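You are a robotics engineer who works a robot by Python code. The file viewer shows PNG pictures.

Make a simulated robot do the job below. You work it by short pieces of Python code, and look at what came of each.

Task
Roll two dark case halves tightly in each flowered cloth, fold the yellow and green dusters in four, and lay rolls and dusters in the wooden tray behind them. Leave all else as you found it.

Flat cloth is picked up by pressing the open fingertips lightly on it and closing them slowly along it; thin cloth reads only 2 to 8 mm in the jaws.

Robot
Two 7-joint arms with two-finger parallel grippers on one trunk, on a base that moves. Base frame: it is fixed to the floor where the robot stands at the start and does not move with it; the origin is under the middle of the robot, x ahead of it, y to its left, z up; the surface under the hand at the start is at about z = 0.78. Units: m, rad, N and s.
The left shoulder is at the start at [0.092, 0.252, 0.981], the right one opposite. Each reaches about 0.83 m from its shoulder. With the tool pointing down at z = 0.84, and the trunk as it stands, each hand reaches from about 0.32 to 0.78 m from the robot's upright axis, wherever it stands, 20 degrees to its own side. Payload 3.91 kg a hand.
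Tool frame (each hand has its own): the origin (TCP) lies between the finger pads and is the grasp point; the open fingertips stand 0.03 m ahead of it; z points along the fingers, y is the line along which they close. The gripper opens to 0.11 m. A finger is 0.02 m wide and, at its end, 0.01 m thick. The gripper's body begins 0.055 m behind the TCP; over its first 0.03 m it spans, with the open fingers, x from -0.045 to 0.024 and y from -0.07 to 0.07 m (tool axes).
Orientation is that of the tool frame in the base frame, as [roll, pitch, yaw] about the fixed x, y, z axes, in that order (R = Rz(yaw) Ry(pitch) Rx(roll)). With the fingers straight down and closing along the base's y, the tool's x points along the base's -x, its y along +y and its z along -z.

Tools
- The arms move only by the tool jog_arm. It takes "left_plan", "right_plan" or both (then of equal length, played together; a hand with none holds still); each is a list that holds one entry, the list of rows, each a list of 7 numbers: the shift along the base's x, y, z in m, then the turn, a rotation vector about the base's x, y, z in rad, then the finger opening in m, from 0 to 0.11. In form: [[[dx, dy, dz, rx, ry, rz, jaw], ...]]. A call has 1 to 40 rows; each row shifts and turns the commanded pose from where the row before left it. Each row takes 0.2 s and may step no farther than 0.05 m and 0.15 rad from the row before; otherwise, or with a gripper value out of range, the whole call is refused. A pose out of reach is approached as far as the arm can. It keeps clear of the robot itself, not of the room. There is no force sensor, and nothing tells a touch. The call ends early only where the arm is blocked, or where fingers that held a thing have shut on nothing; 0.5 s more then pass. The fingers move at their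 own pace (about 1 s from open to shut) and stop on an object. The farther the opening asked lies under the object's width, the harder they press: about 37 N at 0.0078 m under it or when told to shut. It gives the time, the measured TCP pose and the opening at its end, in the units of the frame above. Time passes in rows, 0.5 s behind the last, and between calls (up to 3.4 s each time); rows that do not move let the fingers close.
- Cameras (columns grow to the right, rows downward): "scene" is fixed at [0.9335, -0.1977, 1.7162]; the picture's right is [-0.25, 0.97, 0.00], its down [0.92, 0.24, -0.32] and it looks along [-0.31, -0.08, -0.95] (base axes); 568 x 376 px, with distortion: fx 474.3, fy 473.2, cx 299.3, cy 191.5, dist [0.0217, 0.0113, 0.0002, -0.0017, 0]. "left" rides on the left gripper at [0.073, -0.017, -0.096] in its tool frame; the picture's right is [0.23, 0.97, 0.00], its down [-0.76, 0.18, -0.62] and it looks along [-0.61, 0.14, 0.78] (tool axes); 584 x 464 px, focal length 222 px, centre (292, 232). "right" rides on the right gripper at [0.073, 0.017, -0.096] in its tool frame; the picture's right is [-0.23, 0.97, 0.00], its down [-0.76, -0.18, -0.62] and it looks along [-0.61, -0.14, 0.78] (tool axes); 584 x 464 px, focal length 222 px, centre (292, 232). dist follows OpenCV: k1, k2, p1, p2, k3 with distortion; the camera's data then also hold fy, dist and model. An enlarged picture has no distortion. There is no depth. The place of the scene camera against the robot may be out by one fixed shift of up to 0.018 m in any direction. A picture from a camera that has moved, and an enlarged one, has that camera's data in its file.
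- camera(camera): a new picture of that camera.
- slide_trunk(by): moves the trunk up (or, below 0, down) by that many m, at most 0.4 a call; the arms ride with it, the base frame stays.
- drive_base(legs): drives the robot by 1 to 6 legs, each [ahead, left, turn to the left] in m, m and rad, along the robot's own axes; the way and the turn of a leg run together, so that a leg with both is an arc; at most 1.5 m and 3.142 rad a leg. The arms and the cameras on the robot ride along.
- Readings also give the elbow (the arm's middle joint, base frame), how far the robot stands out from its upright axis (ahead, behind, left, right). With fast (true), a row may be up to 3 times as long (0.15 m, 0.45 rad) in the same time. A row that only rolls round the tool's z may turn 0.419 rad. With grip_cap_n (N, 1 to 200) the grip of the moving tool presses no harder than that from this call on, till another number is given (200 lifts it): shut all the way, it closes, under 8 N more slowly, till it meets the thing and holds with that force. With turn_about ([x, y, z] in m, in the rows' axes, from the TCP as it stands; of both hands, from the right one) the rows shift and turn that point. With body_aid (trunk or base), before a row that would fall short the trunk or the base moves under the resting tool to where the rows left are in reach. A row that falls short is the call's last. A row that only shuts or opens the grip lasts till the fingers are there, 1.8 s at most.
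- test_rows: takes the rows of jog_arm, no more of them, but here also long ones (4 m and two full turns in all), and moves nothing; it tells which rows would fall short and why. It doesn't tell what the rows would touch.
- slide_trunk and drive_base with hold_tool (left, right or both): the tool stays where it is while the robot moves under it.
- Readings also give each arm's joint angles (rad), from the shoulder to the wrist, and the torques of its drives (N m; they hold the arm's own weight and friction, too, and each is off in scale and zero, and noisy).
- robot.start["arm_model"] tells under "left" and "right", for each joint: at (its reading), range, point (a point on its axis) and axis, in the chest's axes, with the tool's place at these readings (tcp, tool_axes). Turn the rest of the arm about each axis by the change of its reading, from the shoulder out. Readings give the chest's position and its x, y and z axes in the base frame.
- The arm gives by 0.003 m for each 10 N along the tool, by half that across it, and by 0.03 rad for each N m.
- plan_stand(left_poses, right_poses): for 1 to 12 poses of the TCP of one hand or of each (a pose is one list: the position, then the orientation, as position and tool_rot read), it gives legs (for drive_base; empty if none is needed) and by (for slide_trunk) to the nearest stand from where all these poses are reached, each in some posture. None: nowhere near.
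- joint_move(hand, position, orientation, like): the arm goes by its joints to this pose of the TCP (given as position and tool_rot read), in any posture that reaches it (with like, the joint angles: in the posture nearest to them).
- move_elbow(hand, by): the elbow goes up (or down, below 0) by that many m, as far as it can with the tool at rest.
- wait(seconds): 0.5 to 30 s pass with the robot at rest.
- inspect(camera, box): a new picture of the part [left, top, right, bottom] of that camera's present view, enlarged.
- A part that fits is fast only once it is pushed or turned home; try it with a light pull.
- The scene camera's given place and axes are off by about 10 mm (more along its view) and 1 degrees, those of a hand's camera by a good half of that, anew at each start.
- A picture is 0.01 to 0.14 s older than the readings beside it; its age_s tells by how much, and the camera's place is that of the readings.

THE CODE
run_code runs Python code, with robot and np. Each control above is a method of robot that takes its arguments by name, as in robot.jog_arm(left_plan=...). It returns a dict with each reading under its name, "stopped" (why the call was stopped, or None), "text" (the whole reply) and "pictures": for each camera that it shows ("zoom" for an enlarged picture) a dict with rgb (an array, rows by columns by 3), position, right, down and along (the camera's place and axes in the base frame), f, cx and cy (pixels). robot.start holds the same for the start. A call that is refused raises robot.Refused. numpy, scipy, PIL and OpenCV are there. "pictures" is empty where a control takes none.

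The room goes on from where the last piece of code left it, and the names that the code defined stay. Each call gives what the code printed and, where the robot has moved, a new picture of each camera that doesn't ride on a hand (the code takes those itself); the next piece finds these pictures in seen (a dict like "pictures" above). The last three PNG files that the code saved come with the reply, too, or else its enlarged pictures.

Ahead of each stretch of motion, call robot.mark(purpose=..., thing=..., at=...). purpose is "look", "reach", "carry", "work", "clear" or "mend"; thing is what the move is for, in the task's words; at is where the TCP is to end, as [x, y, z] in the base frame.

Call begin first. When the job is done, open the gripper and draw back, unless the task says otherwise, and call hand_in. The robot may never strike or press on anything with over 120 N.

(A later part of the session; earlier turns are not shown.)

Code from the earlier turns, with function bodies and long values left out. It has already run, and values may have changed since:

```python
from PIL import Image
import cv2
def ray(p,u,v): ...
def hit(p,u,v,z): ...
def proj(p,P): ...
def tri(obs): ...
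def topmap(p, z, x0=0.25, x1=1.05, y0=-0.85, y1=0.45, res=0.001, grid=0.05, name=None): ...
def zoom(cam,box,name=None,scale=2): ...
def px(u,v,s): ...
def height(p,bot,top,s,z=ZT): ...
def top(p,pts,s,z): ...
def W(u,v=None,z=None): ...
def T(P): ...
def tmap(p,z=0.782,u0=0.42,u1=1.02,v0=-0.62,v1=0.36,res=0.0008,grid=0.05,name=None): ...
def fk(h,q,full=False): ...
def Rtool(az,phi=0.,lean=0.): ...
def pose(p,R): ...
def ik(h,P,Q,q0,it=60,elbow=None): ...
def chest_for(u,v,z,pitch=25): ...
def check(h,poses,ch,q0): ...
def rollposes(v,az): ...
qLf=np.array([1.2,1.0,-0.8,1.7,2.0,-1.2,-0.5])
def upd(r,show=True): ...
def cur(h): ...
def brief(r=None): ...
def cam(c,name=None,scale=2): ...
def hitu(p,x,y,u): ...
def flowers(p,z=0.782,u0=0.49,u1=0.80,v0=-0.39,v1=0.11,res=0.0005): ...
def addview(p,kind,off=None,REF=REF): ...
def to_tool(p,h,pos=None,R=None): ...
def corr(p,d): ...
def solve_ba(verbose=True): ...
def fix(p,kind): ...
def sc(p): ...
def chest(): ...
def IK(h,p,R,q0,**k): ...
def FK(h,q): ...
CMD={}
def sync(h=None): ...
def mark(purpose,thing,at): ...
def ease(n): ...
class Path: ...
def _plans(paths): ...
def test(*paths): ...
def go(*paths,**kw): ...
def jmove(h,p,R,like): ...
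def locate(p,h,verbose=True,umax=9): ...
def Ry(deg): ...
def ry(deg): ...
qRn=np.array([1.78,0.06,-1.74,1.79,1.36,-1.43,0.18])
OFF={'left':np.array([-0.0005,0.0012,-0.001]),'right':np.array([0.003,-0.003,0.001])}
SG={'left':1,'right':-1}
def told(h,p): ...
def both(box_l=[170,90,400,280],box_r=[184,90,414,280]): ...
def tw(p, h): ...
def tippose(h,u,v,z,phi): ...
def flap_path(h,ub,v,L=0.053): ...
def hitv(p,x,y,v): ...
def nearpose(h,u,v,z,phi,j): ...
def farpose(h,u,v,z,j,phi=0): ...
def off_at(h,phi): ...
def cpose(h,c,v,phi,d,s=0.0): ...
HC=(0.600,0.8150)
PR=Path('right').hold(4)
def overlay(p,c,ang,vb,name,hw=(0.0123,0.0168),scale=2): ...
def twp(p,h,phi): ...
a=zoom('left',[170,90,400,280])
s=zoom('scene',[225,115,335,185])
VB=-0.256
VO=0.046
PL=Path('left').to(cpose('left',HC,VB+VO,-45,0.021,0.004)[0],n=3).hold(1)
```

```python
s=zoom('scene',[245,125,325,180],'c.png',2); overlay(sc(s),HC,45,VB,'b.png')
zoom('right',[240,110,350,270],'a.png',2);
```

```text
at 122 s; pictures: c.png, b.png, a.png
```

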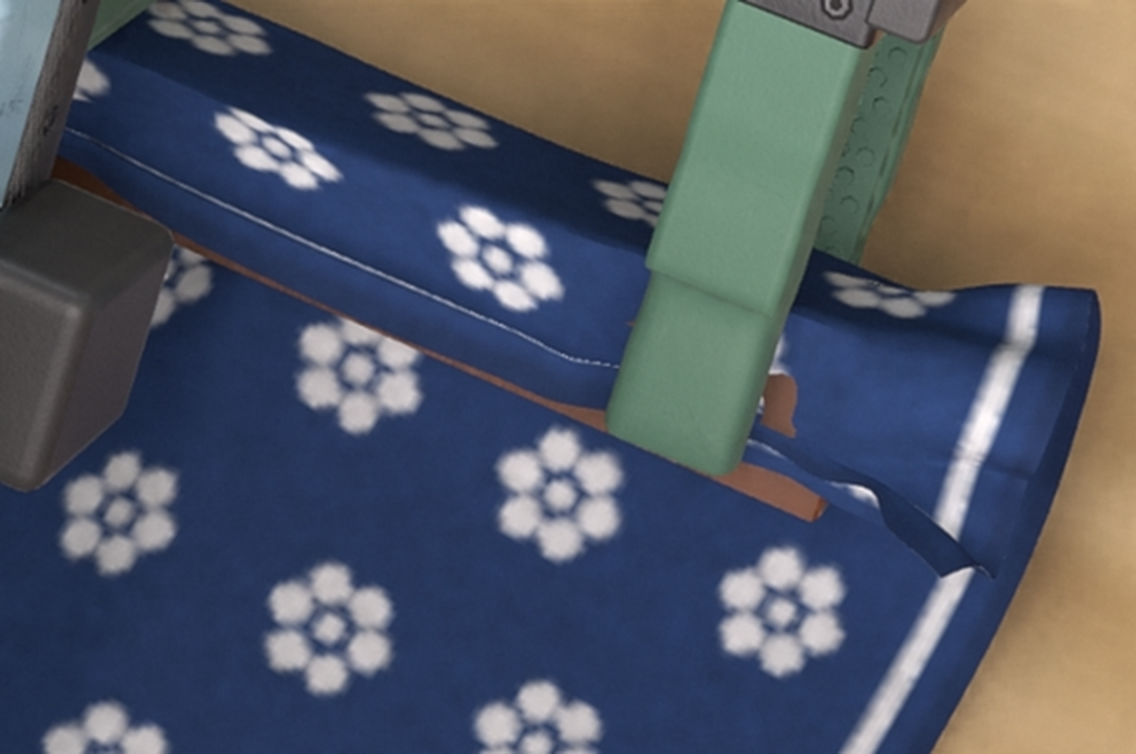

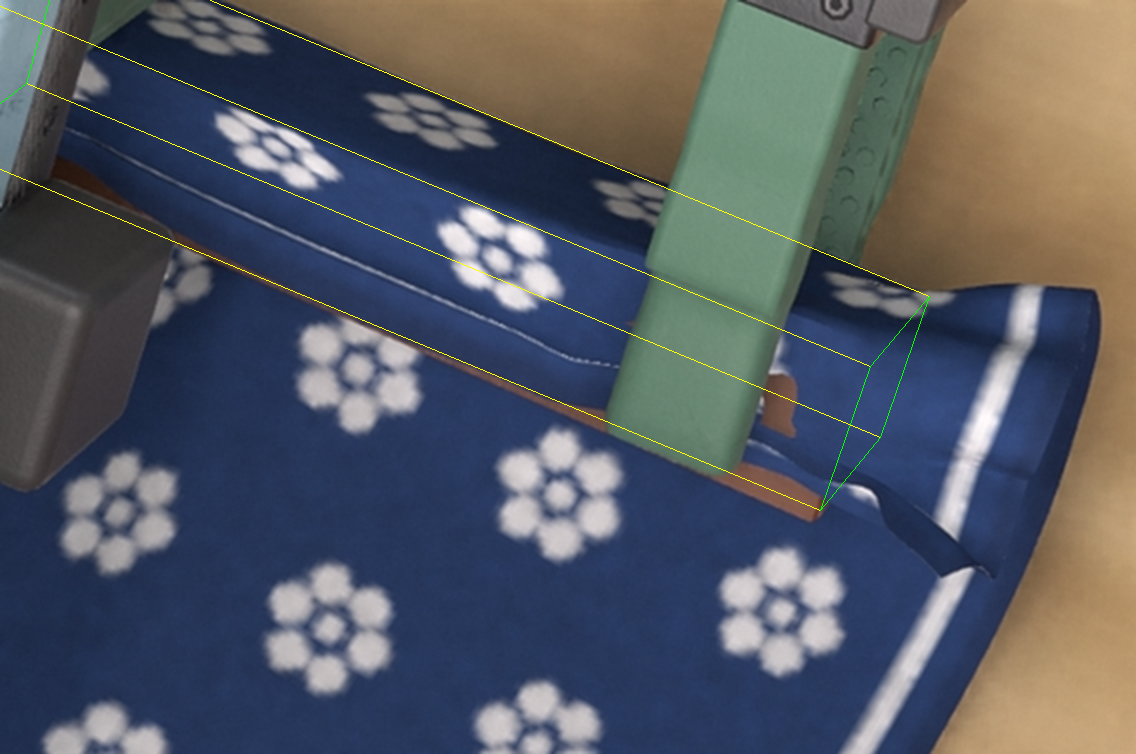

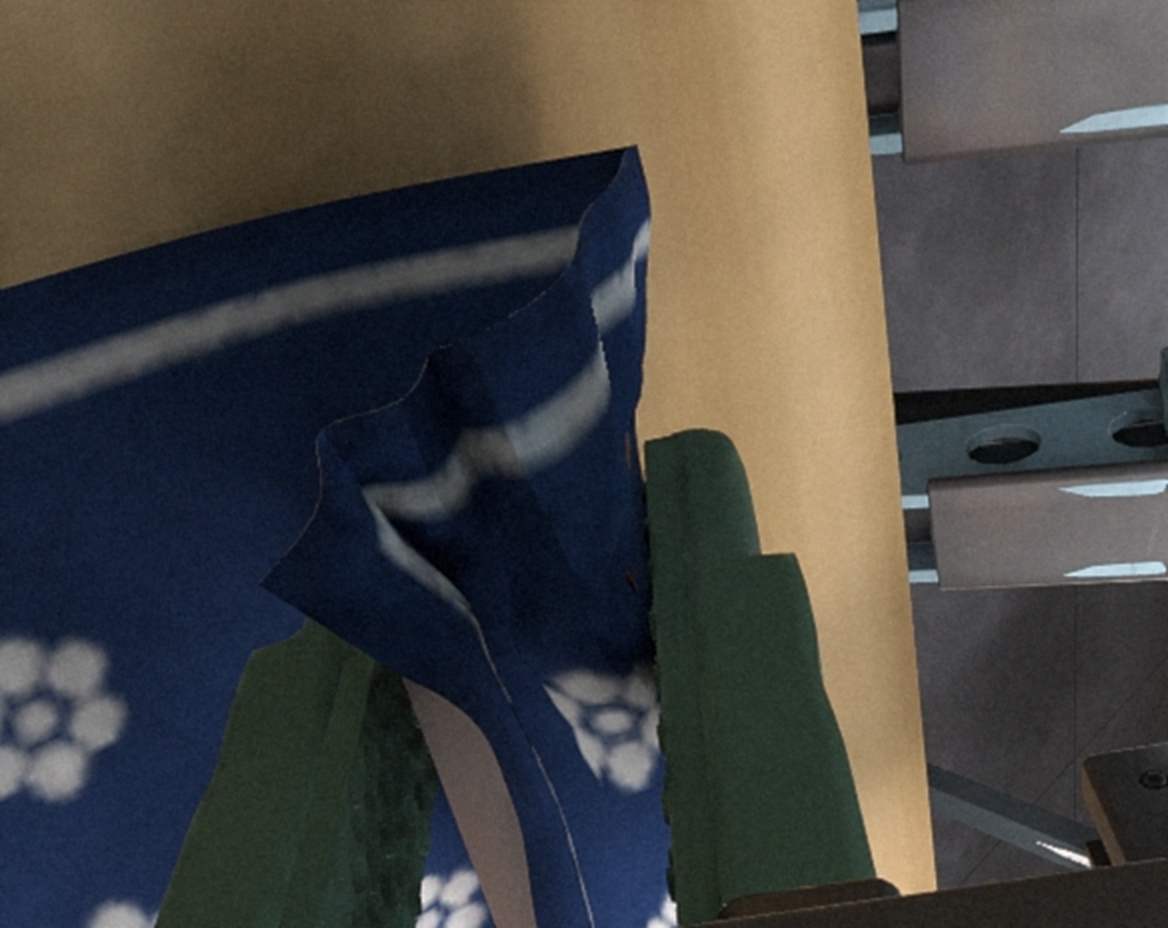

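```python
DEP={'left':0.021,'right':0.0165}   # TCP behind the roll's centre
def quarter(h,vh,vt,dh,dt,wh,wt,hh,HC0,HC1,to=45,retr=0.038,lay=0.002,free=True,up=0.003):
    """h holds at -45 and turns to `to`; the other hand lets go at +45 and comes round to -45.
    wh: width in h's jaws; wt: width in the other's; hh: half height of the core under h at phi=0"""
    t='right' if h=='left' else 'left'
    PH=Path(h); PT=Path(t); vt0=PT.p[1]+OFF[t][1]
    PT.add(*cpose(t,HC0,vt0,45,dt,-0.002),j=wt+0.014).jaw(wt+0.018)
    for f in (0.3,0.7,1.0): PT.add(*cpose(t,HC0,vt0+SG[t]*0.006*f,45,dt+retr*f,-0.003),j=wt+0.022)
    PH.hold(4)
    n=int(np.ceil((to+45)/90*13)); tipd=0.032-dh
    for k,f in enumerate(ease(n)):
        phi=-45+(to+45)*f; a=np.radians(abs(phi))
        hgt=max(hh*np.cos(a)+wh/2*np.sin(a)+lay+0.0012,tipd*np.cos(a)+(wh/2+0.010)*np.sin(a)+0.003)
        hend=max(hh+wh/2,tipd+wh/2+0.010)*0.7071+0.003
        Hz=(HC0[1] if phi<0 else HC1[1])-0.7795
        z=0.7795+hgt+(Hz-hend)*(abs(phi)/45)**1.5
        c=(HC0[0]+(HC1[0]-HC0[0])*f,z)
        PH.add(*cpose(h,c,vh,phi,dh))
        if free:
            pt=45-90*f; gap=abs(pt-phi)
            w=np.clip((75-gap)/35,0,1); w=w*w*(3-2*w)
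            vv=(vt0+SG[t]*0.006)*(1-f)+vt*f; vv=vv+(vh+SG[t]*0.131-vv)*w
            PT.add(*cpose(t,(c[0],max(c[1],0.808)),vv,pt,dt+retr,-0.003*(1-f)+up*f),j=wh*0+(wt+0.024))
    return PH,PT
mark('work','blue flowered cloth',[0.615,VB+VO,0.83])
PH,PT=quarter('left',VB+VO,VB-VO,0.021,0.0165,0.036,0.028,0.0123,HC,HC)
print(np.array([x[0] for x in PH.pts])); print(np.array([x[0] for x in PT.pts]))
test(PH,PT)
```

```text
[[ 0.5874 -0.2111  0.8312]
 [ 0.5874 -0.2111  0.8312]
 [ 0.5874 -0.2111  0.8312]
 [ 0.5874 -0.2111  0.8312]
 [ 0.5879 -0.2111  0.8303]
 [ 0.5893 -0.2111  0.8293]
 [ 0.5912 -0.2111  0.8276]
 [ 0.5935 -0.2111  0.8251]
 [ 0.5961 -0.2111  0.8218]
 [ 0.599  -0.2111  0.8184]
 [ 0.6021 -0.2111  0.8184]
 [ 0.6053 -0.2111  0.8218]
 [ 0.6081 -0.2111  0.8251]
 [ 0.6107 -0.2111  0.8276]
 [ 0.6127 -0.2111  0.8293]
 [ 0.6143 -0.2111  0.8303]
 [ 0.6153 -0.2111  0.8308]]
[[ 0.6071 -0.315   0.8269]
 [ 0.6071 -0.315   0.8269]
 [ 0.6144 -0.3168  0.8356]
 [ 0.6252 -0.3192  0.8464]
 [ 0.6332 -0.321   0.8545]
 [ 0.6305 -0.32    0.8552]
 [ 0.6266 -0.3192  0.8557]
 [ 0.6215 -0.3266  0.8556]
 [ 0.6153 -0.3366  0.8581]
 [ 0.6083 -0.337   0.8601]
 [ 0.6007 -0.337   0.8612]
 [ 0.5929 -0.337   0.8612]
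 [ 0.5853 -0.337   0.8601]
 [ 0.5783 -0.3364  0.8581]
 [ 0.5721 -0.3189  0.8556]
 [ 0.567  -0.3016  0.8557]
 [ 0.5631 -0.299   0.8552]
 [ 0.5604 -0.298   0.8545]]
left rows 18 max step 0.005 0.154
right rows 18 max step 0.019 0.154
left hand would fall short: row 17, 18 (row 17: the arm is stretched; short by 0.001 m and 0.07 rad; the last pose is in reach with the trunk moved by -0.15 m; with body_aid the robot looks for a place from which the rows are in reach)
at 122 s; pictures: scene
```

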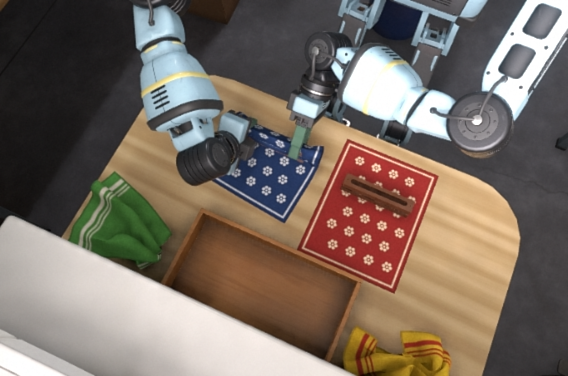

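```python
import inspect as _i
def quarter(h,vh,vt,dh,dt,wh,wt,hh,HC0,HC1,to=45,retr=0.038,lay=0.002,free=True,up=0.003):
    t='right' if h=='left' else 'left'
    PH=Path(h); PT=Path(t); vt0=PT.p[1]+OFF[t][1]
    PT.add(*cpose(t,HC0,vt0,45,dt,-0.002),j=wt+0.014).jaw(wt+0.018)
    for f in (0.3,0.7,1.0): PT.add(*cpose(t,HC0,vt0+SG[t]*0.006*f,45,dt+retr*f,-0.003),j=wt+0.022)
    PH.hold(5)
    n=int(np.ceil((to+45)/90*14)); tipd=0.032-dh
    for k,f in enumerate(ease(n)):
        phi=-45+(to+45)*f; a=np.radians(abs(phi))
        hgt=max(hh*np.cos(a)+wh/2*np.sin(a)+lay+0.0012,tipd*np.cos(a)+(wh/2+0.010)*np.sin(a)+0.003)
        hend=max(hh+wh/2,tipd+wh/2+0.010)*0.7071+0.003
        Hz=(HC0[1] if phi<0 else HC1[1])-0.7795
        z=0.7795+hgt+(Hz-hend)*(abs(phi)/45)**1.5
        c=(HC0[0]+(HC1[0]-HC0[0])*f,z)
        PH.add(*cpose(h,c,vh,phi,dh))
        if free:
            pt=45-90*f; gap=abs(pt-phi)
            w=np.clip((80-gap)/40,0,1); w=w*w*(3-2*w)
            vv=(vt0+SG[t]*0.006)*(1-f)+vt*f; vv=vv+(vh+SG[t]*0.131-vv)*w
            PT.add(*cpose(t,(c[0],HC0[1]-0.006*np.sin(np.pi*f)),vv,pt,dt+retr,-0.003*(1-f)+up*f),j=wt+0.024)
    return PH,PT
HC1=(0.572,0.8150)
PH,PT=quarter('left',VB+VO,VB-VO,0.021,0.0165,0.036,0.028,0.0123,HC,HC1)
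test(PH,PT)
print(IK('right',*cpose('right',HC1,VB-VO,-45,0.055),qRn)[:3],IK('left',*cpose('left',HC1,VB+VO,45,0.021),qLf)[:3],IK('left',*cpose('left',HC1,VB+VO,45,0.059),qLf)[:3])
```

```text
left rows 19 max step 0.003 0.142
right rows 19 max step 0.018 0.142
every row is in reach
(array([ 0.9149,  0.7748, -1.3849,  2.4558, -0.1235, -1.6522, -0.1469]), 0.0, 0.06) (array([ 1.5421, -0.2338, -1.5699,  0.6357,  1.8613, -1.8057, -0.6634]), 0.0, 0.17) (array([ 1.5943, -0.3404, -1.5136,  0.3887,  1.8138, -1.9015, -0.7861]), 0.0, 0.06)
at 125 s; pictures: scene
```

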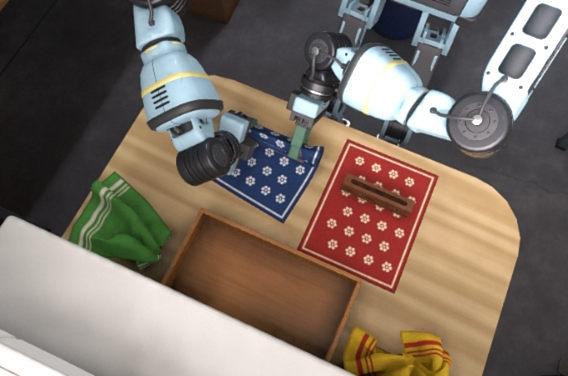

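```python
r=go(PH,PT,grip_cap_n=13); HC=HC1
a=zoom('left',[170,90,400,280],'a.png',2); b=zoom('right',[184,90,414,280]); overlay(twp(b,'right',-45),HC,135,VB,'b.png'); s=zoom('scene',[190,90,340,190],'c.png',2);
```

```text
t 133.0 stopped None
  left [ 0.5872 -0.2111  0.8306] z [-0.71 -0.   -0.71] x [-0.  1.  0.] jaw 0.0364 q [ 1.46 -0.24 -1.33  0.64  1.61 -1.89 -0.65]
  right [ 0.5321 -0.2984  0.8548] z [ 0.7   0.   -0.71] x [ 0. -1. -0.] jaw 0.0528 q [ 1.46  0.74 -1.93  2.46  0.04 -1.66  0.27]
at 134 s; pictures: scene, a.png, b.png, c.png
```

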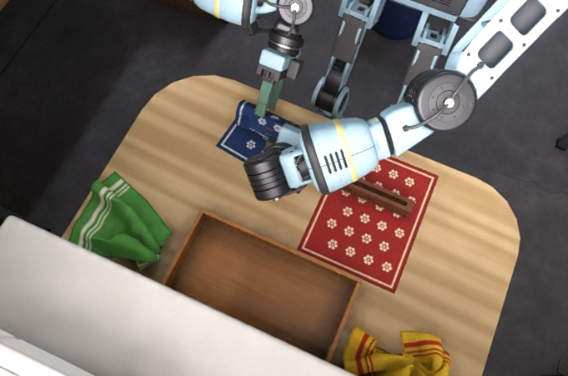

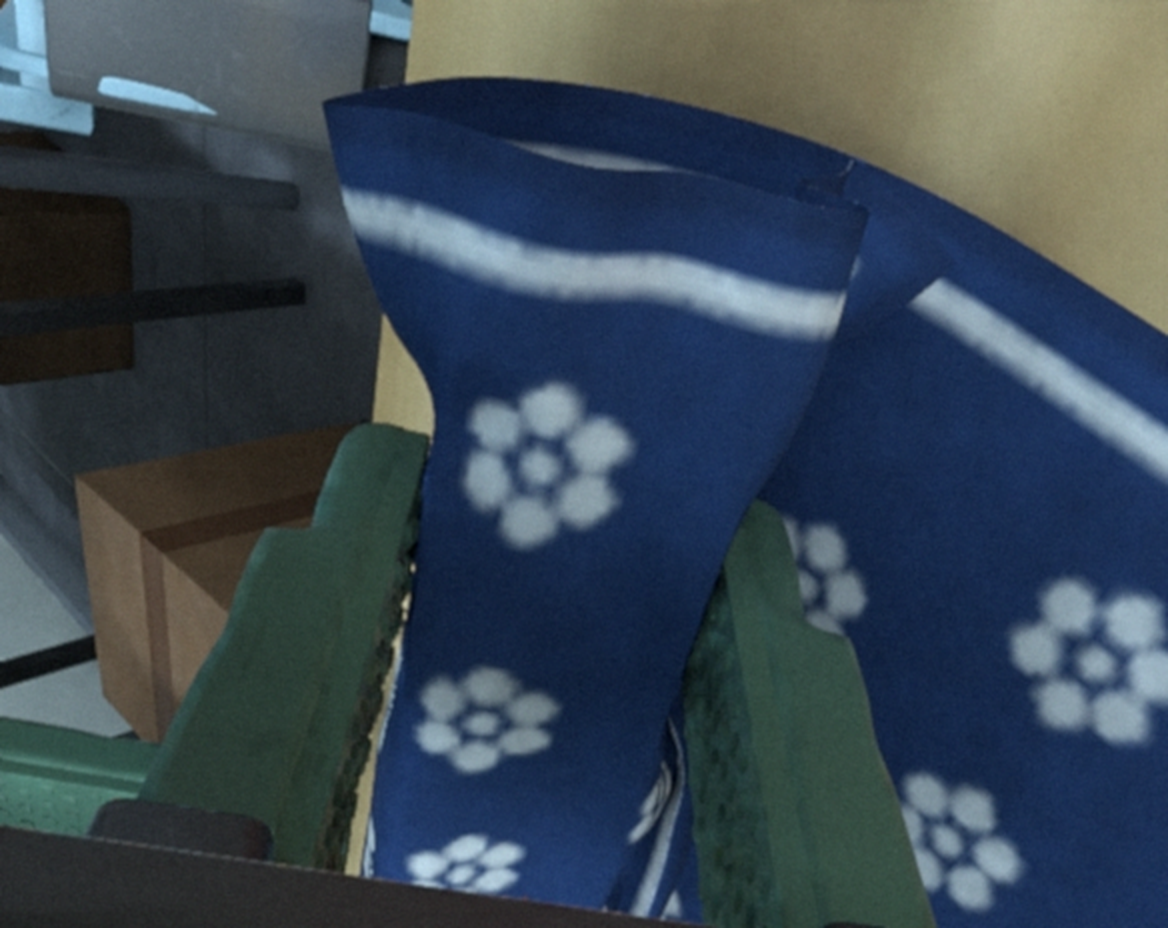

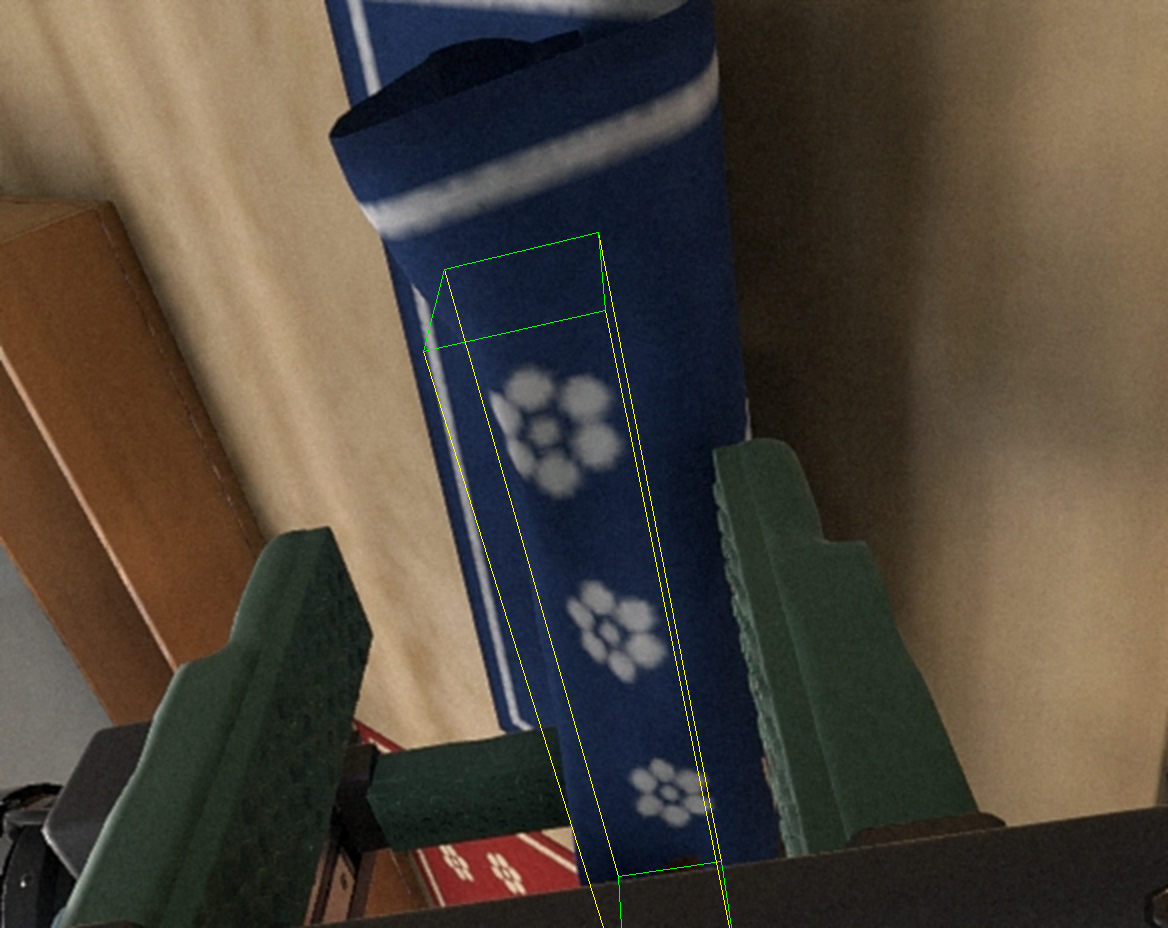

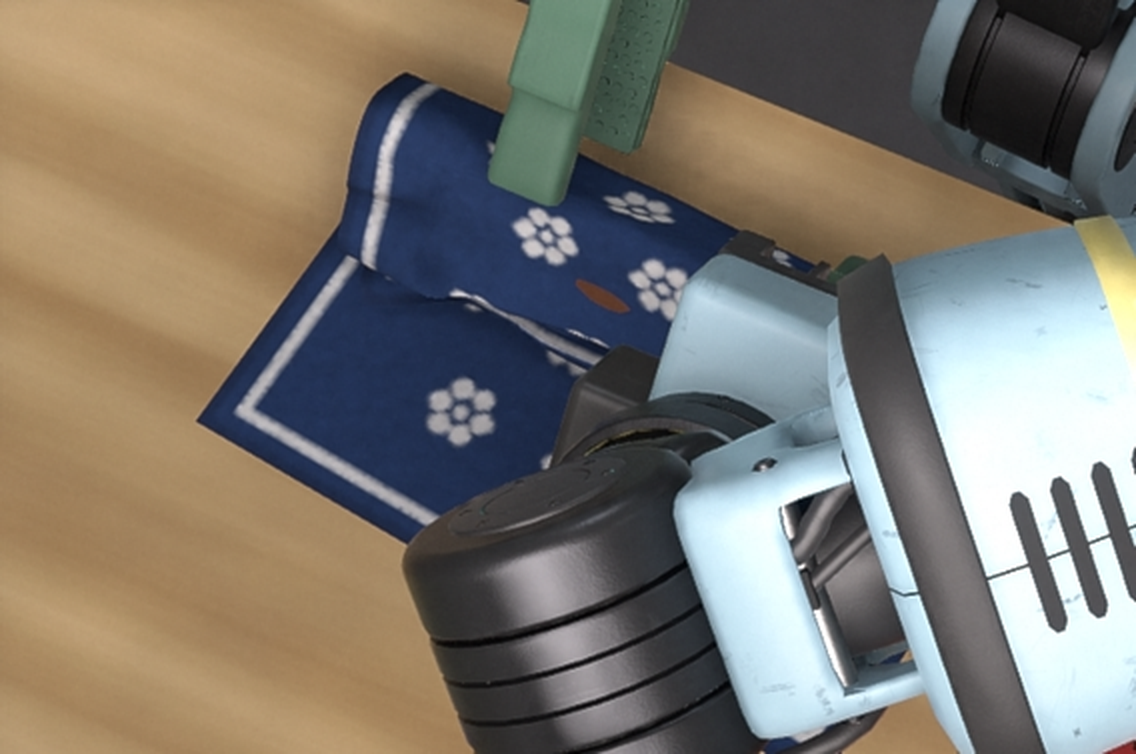

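```python
s=zoom('scene',[210,90,300,160]); overlay(sc(s),HC,135,VB,'c.png')
a=zoom('left',[200,130,370,280]); overlay(twp(a,'left',45),HC,135,VB,'a.png')
b=zoom('right',[150,20,450,290]); overlay(twp(b,'right',-45),HC,135,VB,'b.png')
```

```text
at 135 s; pictures: c.png, a.png, b.png
```

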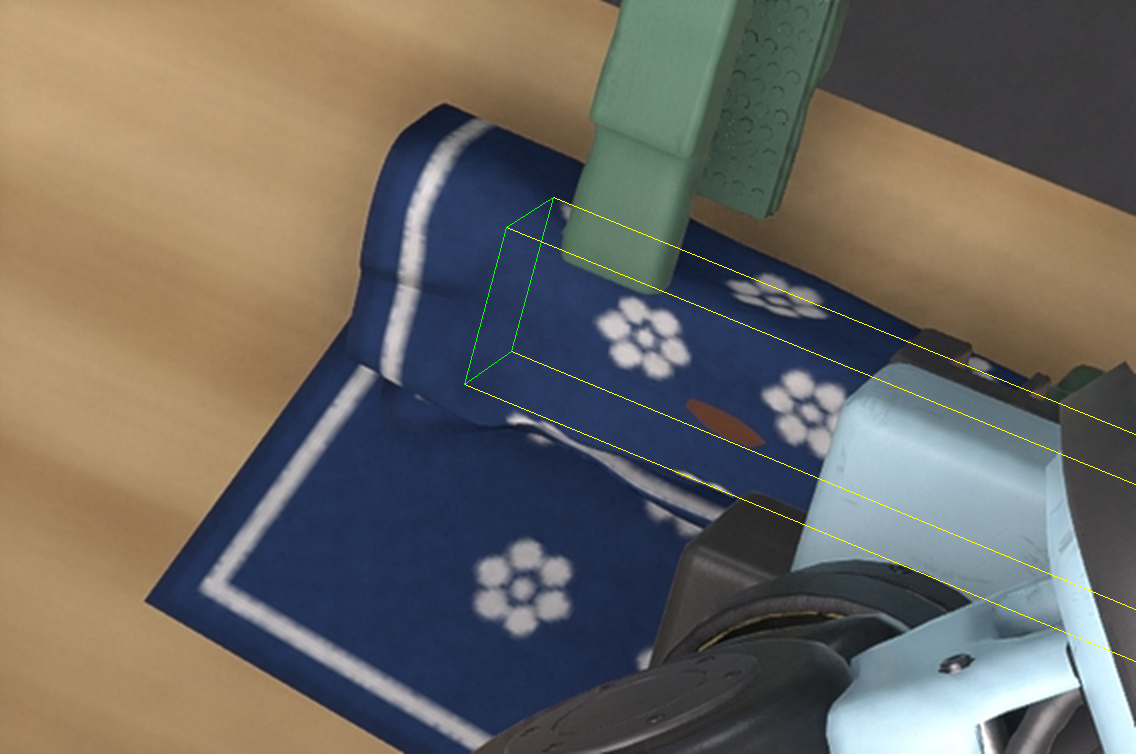

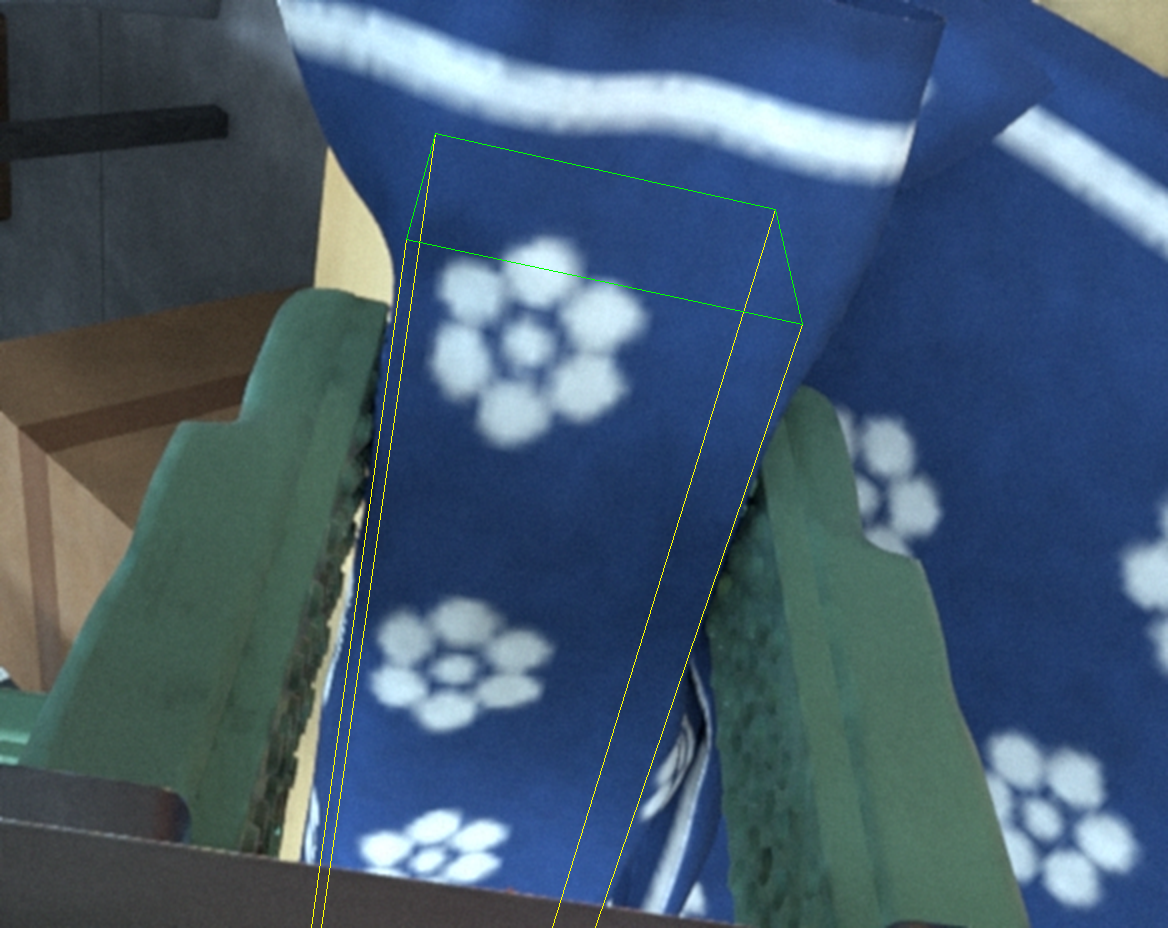

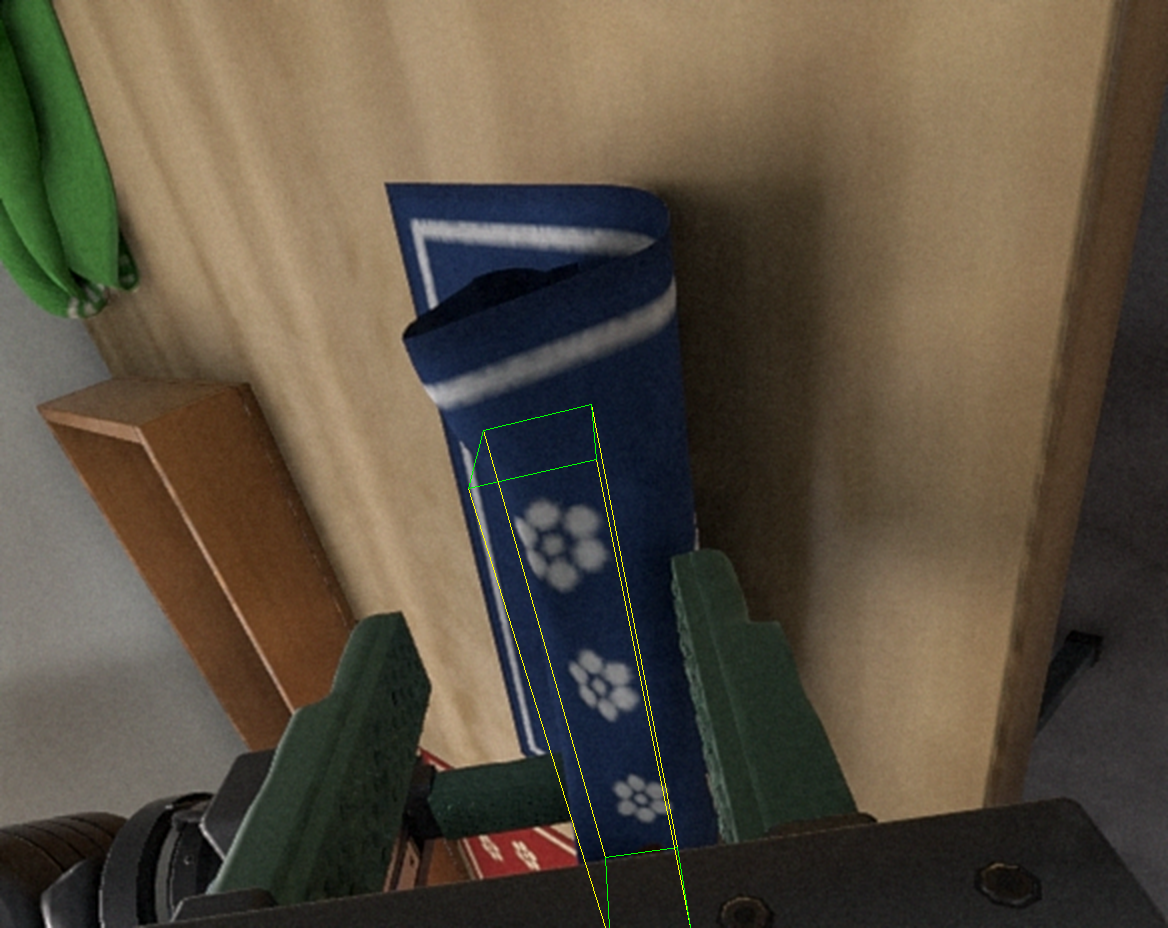

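```python
HC=(0.573,0.8230); VOR=0.030
mark('work','blue flowered cloth',[0.561,VB-VOR,0.835])
PL=Path('left').to(cpose('left',HC,VB+VO,45,0.021)[0],n=2)
PR=Path('right').to(cpose('right',HC,VB-VOR,-45,0.050,-0.004)[0],n=2).to(cpose('right',HC,VB-VOR,-45,0.0160,-0.004)[0],n=3).hold(1)
PR.add(*cpose('right',HC,VB-VOR,-45,0.0160,0.0),j=0.046).hold(1).jaw(0.036).jaw(0.0).hold(1)
test(PL,PR)
```

```text
left rows 11 max step 0.004 0.0
right rows 11 max step 0.014 0.0
every row is in reach
at 135 s; pictures: scene
```

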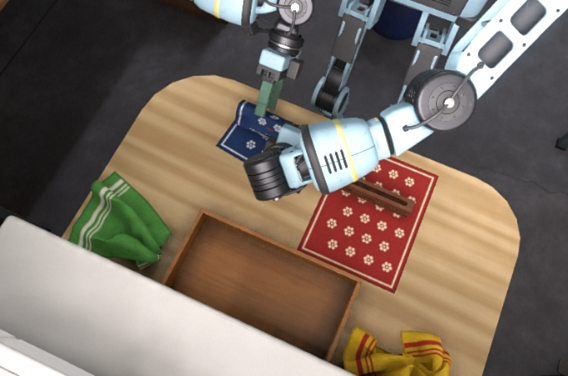

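```python
r=go(PL,PR,grip_cap_n=18)
a=zoom('left',[170,90,400,280],'a.png',2); b=zoom('right',[184,90,414,280]); overlay(twp(b,'right',-45),HC,135,VB,'b.png'); s=zoom('scene',[210,90,300,160]); overlay(sc(s),HC,135,VB,'c.png')
```

```text
t 137.9 stopped None
  left [ 0.589  -0.2109  0.8392] z [-0.7  -0.   -0.71] x [-0.  1. -0.] jaw 0.0363 q [ 1.47 -0.23 -1.32  0.67  1.62 -1.9  -0.62]
  right [ 0.5577 -0.2824  0.8328] z [ 0.7   0.   -0.71] x [ 0.01 -1.    0.  ] jaw 0.0272 q [ 1.46  0.68 -1.92  2.33  0.06 -1.59  0.26]
at 138 s; pictures: scene, a.png, b.png, c.png
```

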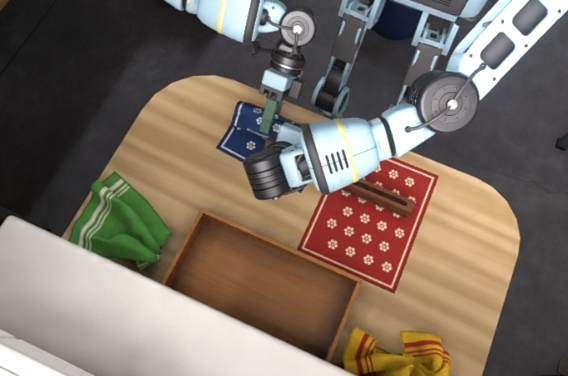

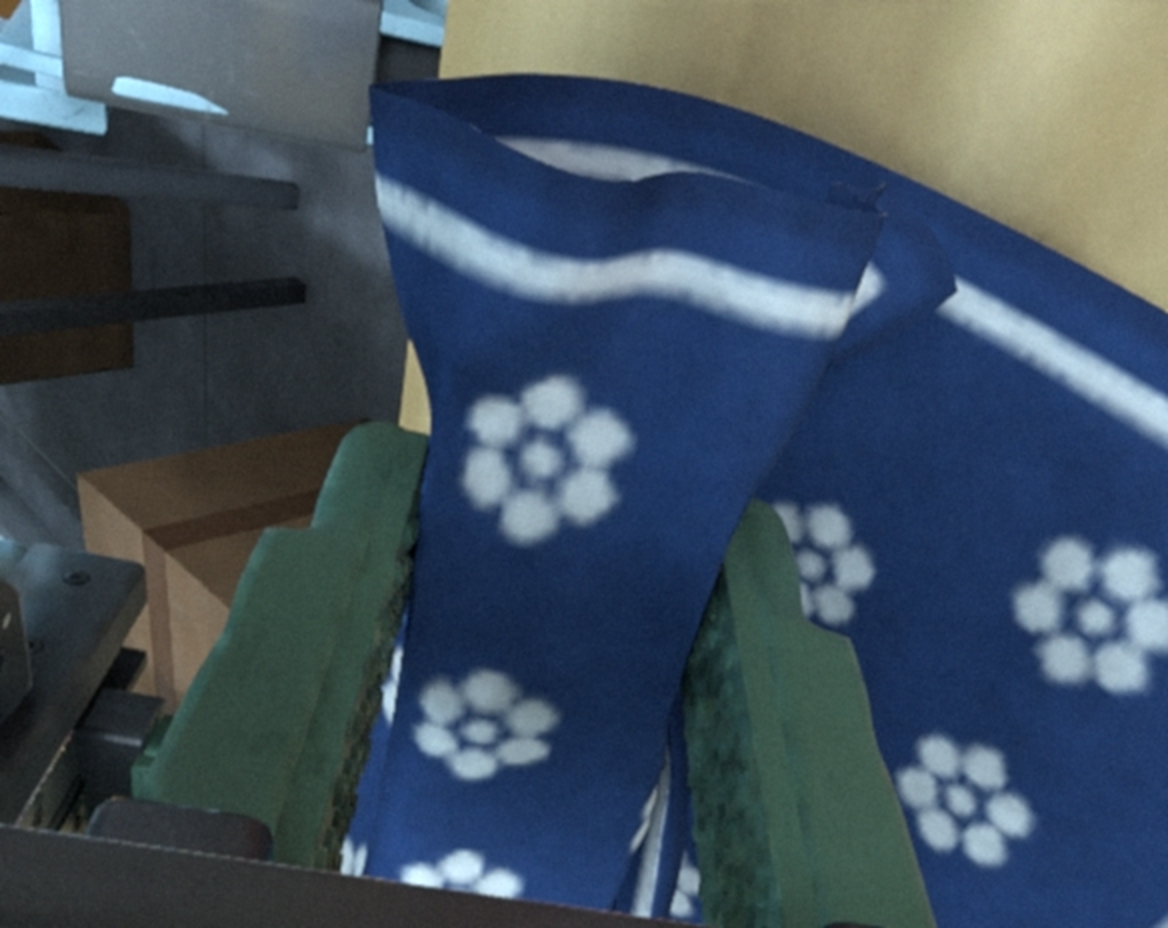

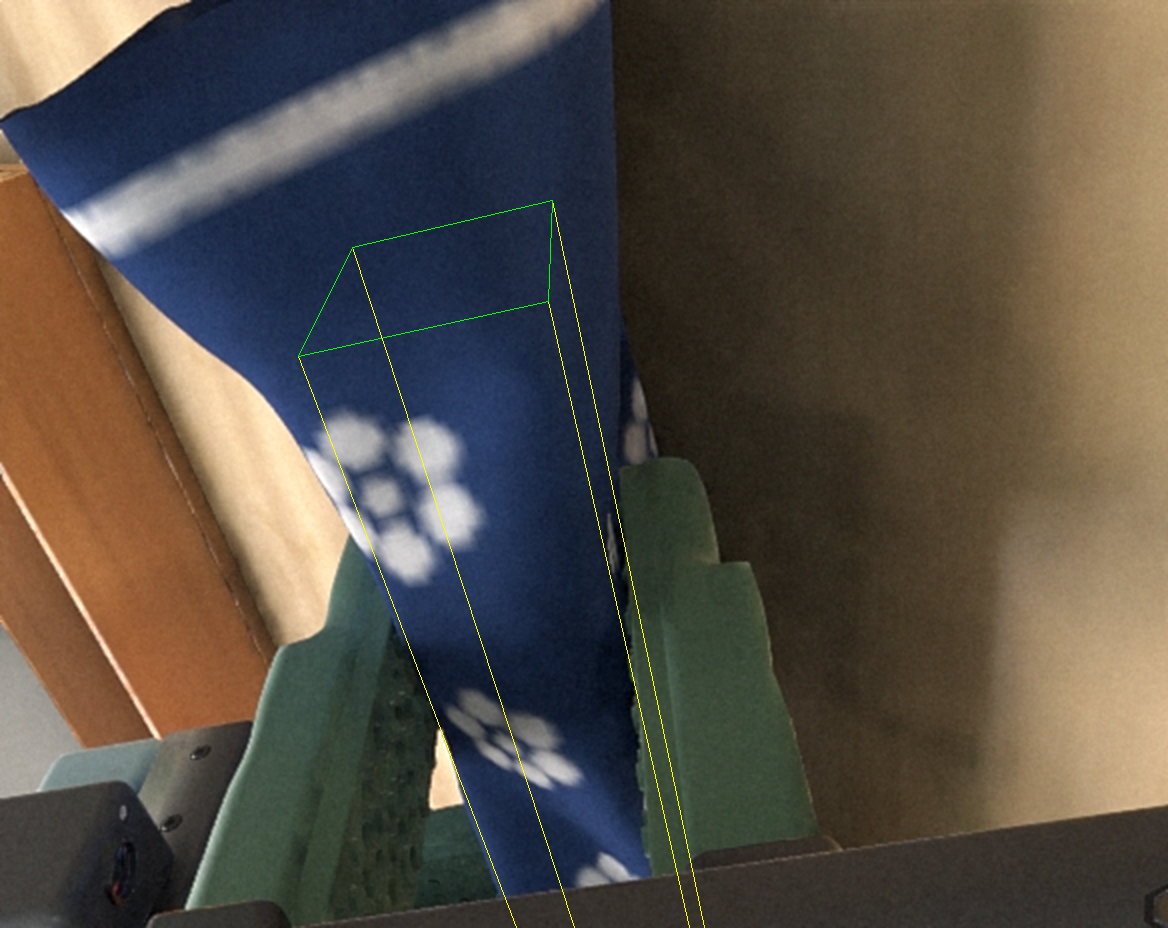

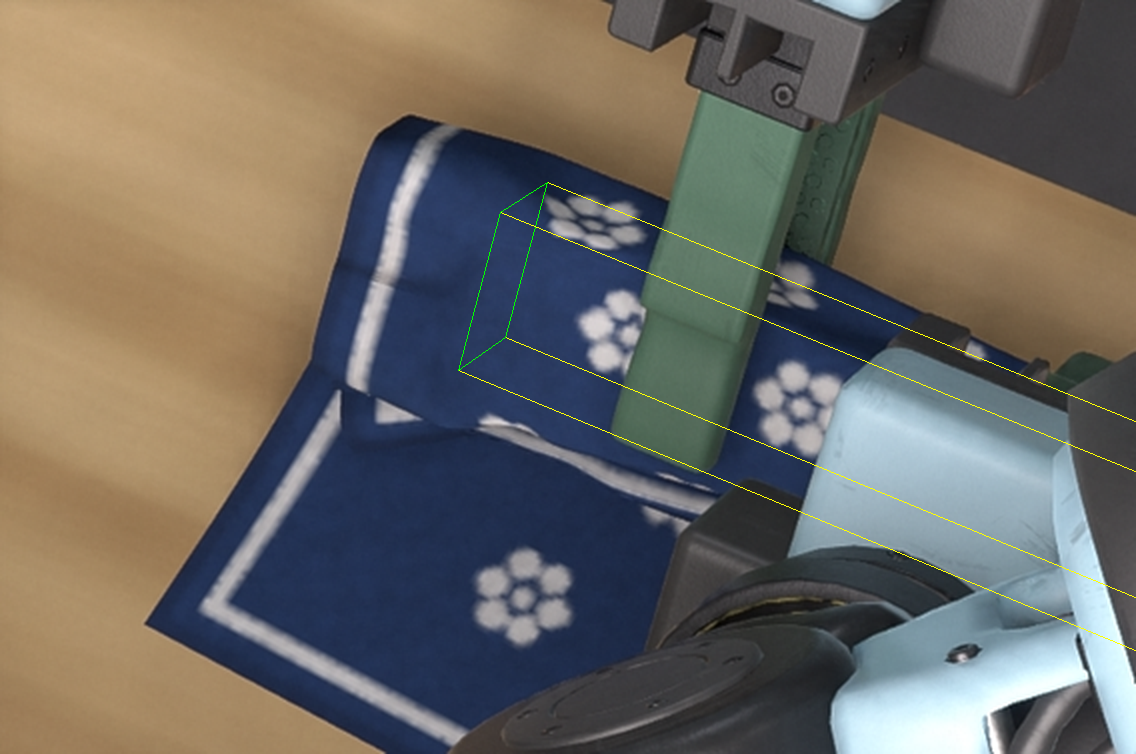

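```python
HC1=(0.575,0.8185); VOL=0.034
mark('work','blue flowered cloth',[0.586,VB-VOR,0.83])
PH,PT=quarter('right',VB-VOR,VB+VOL,0.0160,0.021,0.0272,0.0363,0.0168,HC,HC1,retr=0.034,lay=0.004,up=0.0)
t=test(PH,PT)
```

```text
right rows 19 max step 0.004 0.142
left rows 19 max step 0.029 0.142
every row is in reach
at 138 s; pictures: scene
```

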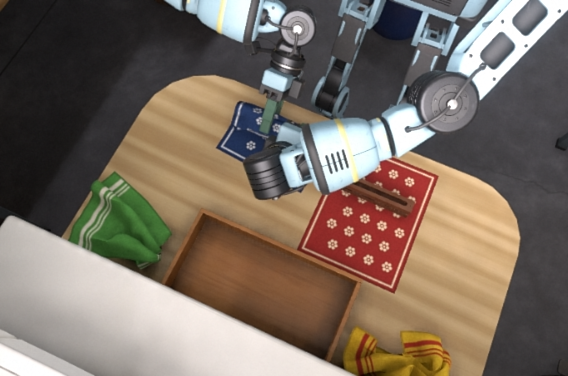

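```python
r=go(PH,PT); HC=HC1
a=zoom('left',[150,20,450,290]); overlay(twp(a,'left',-45),HC,225,VB,'a.png'); b=zoom('right',[154,40,444,290],'b.png',2);  s=zoom('scene',[210,90,340,180]); overlay(sc(s),HC,225,VB,'c.png')
```

```text
t 142.3 stopped None
  left [ 0.5379 -0.2238  0.8633] z [ 0.7  -0.   -0.71] x [-0.  1. -0.] jaw 0.0615 q [ 1.54 -0.08 -1.87  1.91  0.4  -1.85  0.44]
  right [ 0.5821 -0.2819  0.8291] z [-0.7   0.   -0.71] x [-0. -1. -0.] jaw 0.0269 q [ 1.56  0.42 -1.61  1.31  1.89 -1.77 -0.66]
at 142 s; pictures: scene, a.png, b.png, c.png
```

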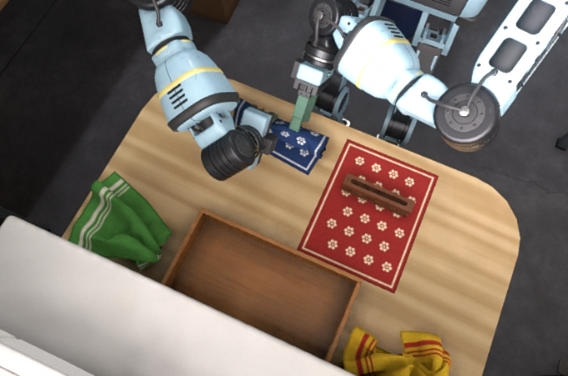

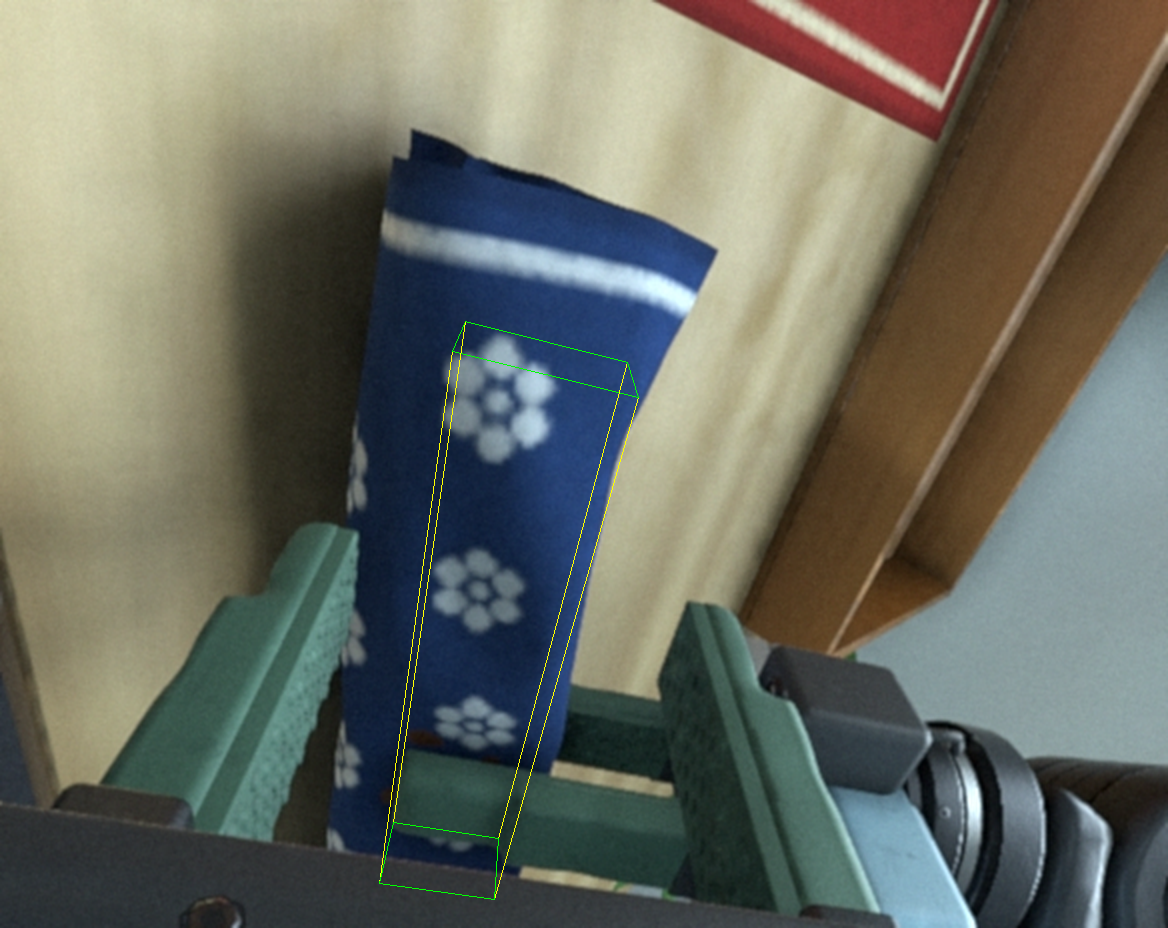

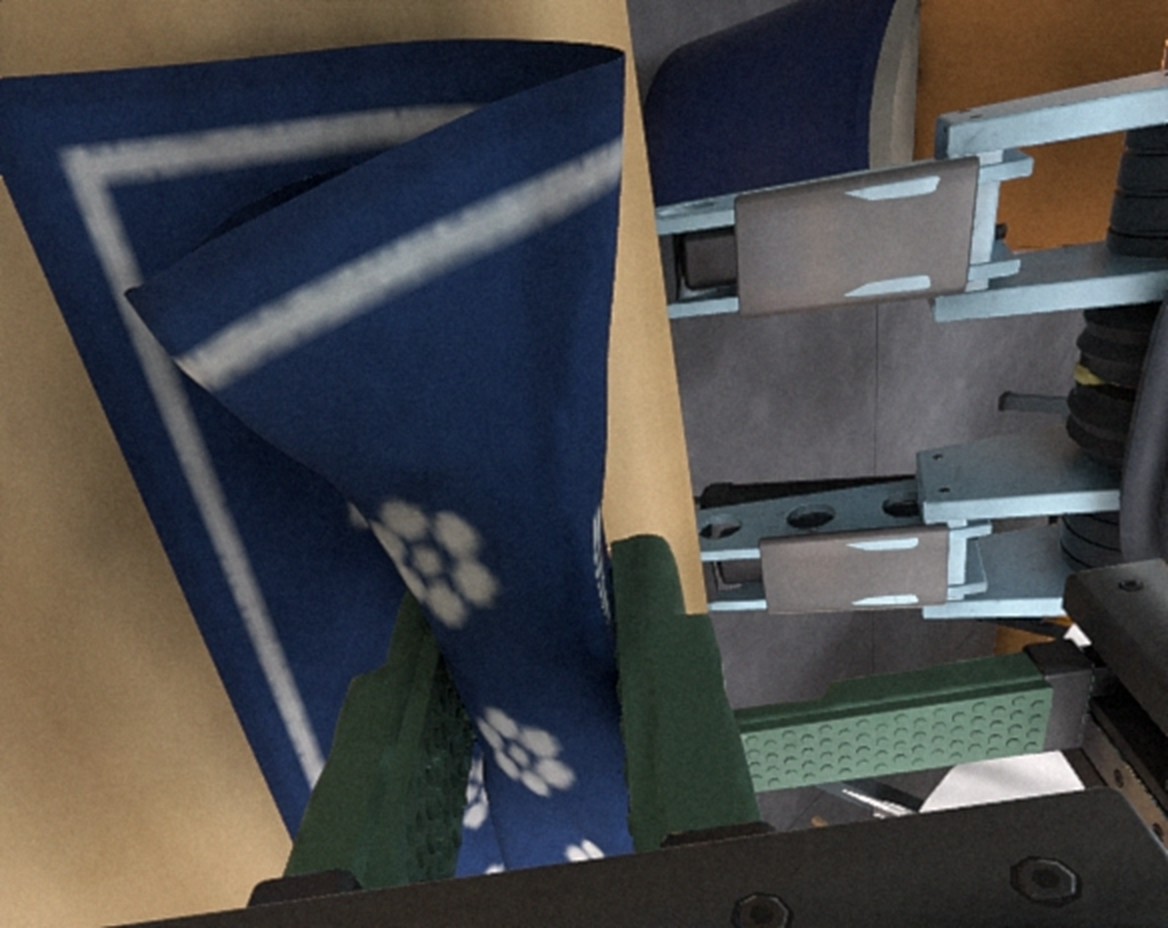

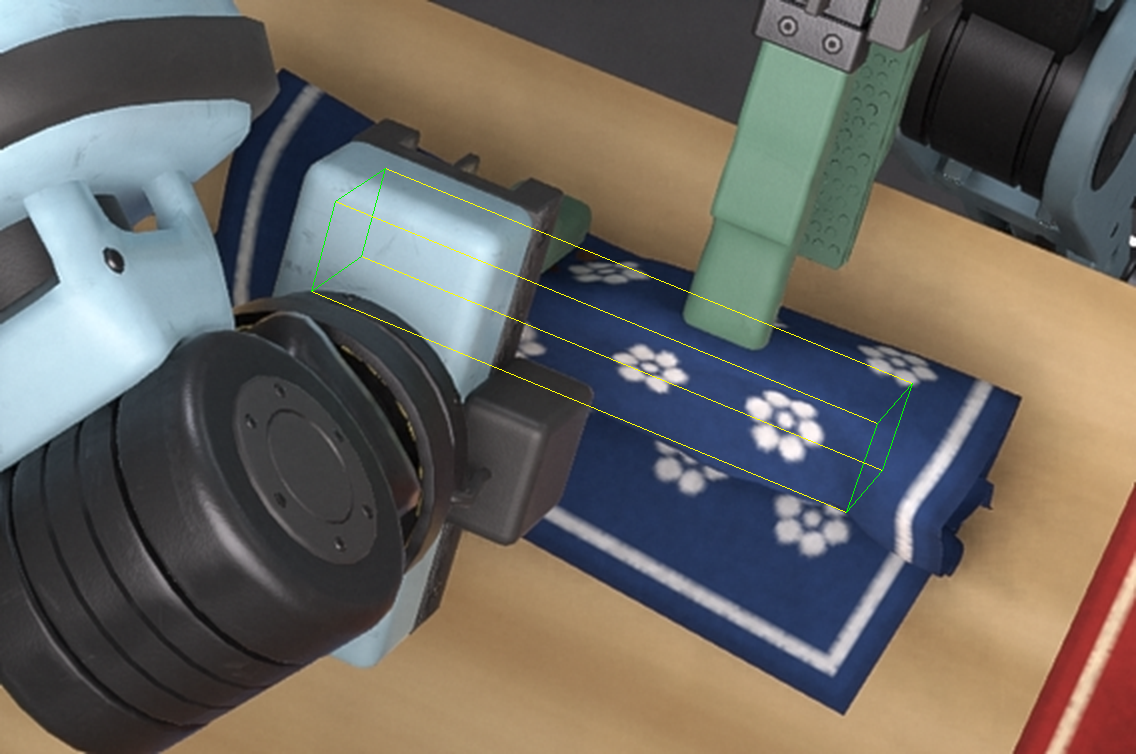

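```python
def take(h,v,d,w,HC,s0=0.0,pre=0.021):
    P=Path(h).to(cpose(h,HC,v,-45,d,s0)[0],j=w+pre,n=3).hold(1)
    P.add(*cpose(h,HC,v,-45,d,0.0),j=w+0.010).jaw(w+0.004).jaw(0.0).hold(1); return P
mark('work','blue flowered cloth',[0.56,VB+VOL,0.833])
r=go(take('left',VB+VOL,0.020,0.038,HC),grip_cap_n=18)
a=zoom('left',[150,20,450,290]); overlay(twp(a,'left',-45),HC,225,VB,'a.png'); b=zoom('right',[154,40,444,290],'b.png',2);  s=zoom('scene',[210,90,340,180]); overlay(sc(s),HC,225,VB,'c.png')
```

```text
t 145.2 stopped None
  left [ 0.5622 -0.223   0.8331] z [ 0.71 -0.   -0.71] x [0.01 1.   0.  ] jaw 0.0367 q [ 1.52 -0.06 -1.9   1.81  0.35 -1.74  0.41]
  right [ 0.5832 -0.282   0.8301] z [-0.7   0.01 -0.71] x [-0. -1. -0.] jaw 0.0269 q [ 1.57  0.42 -1.61  1.31  1.89 -1.77 -0.66]
at 146 s; pictures: scene, a.png, b.png, c.png
```

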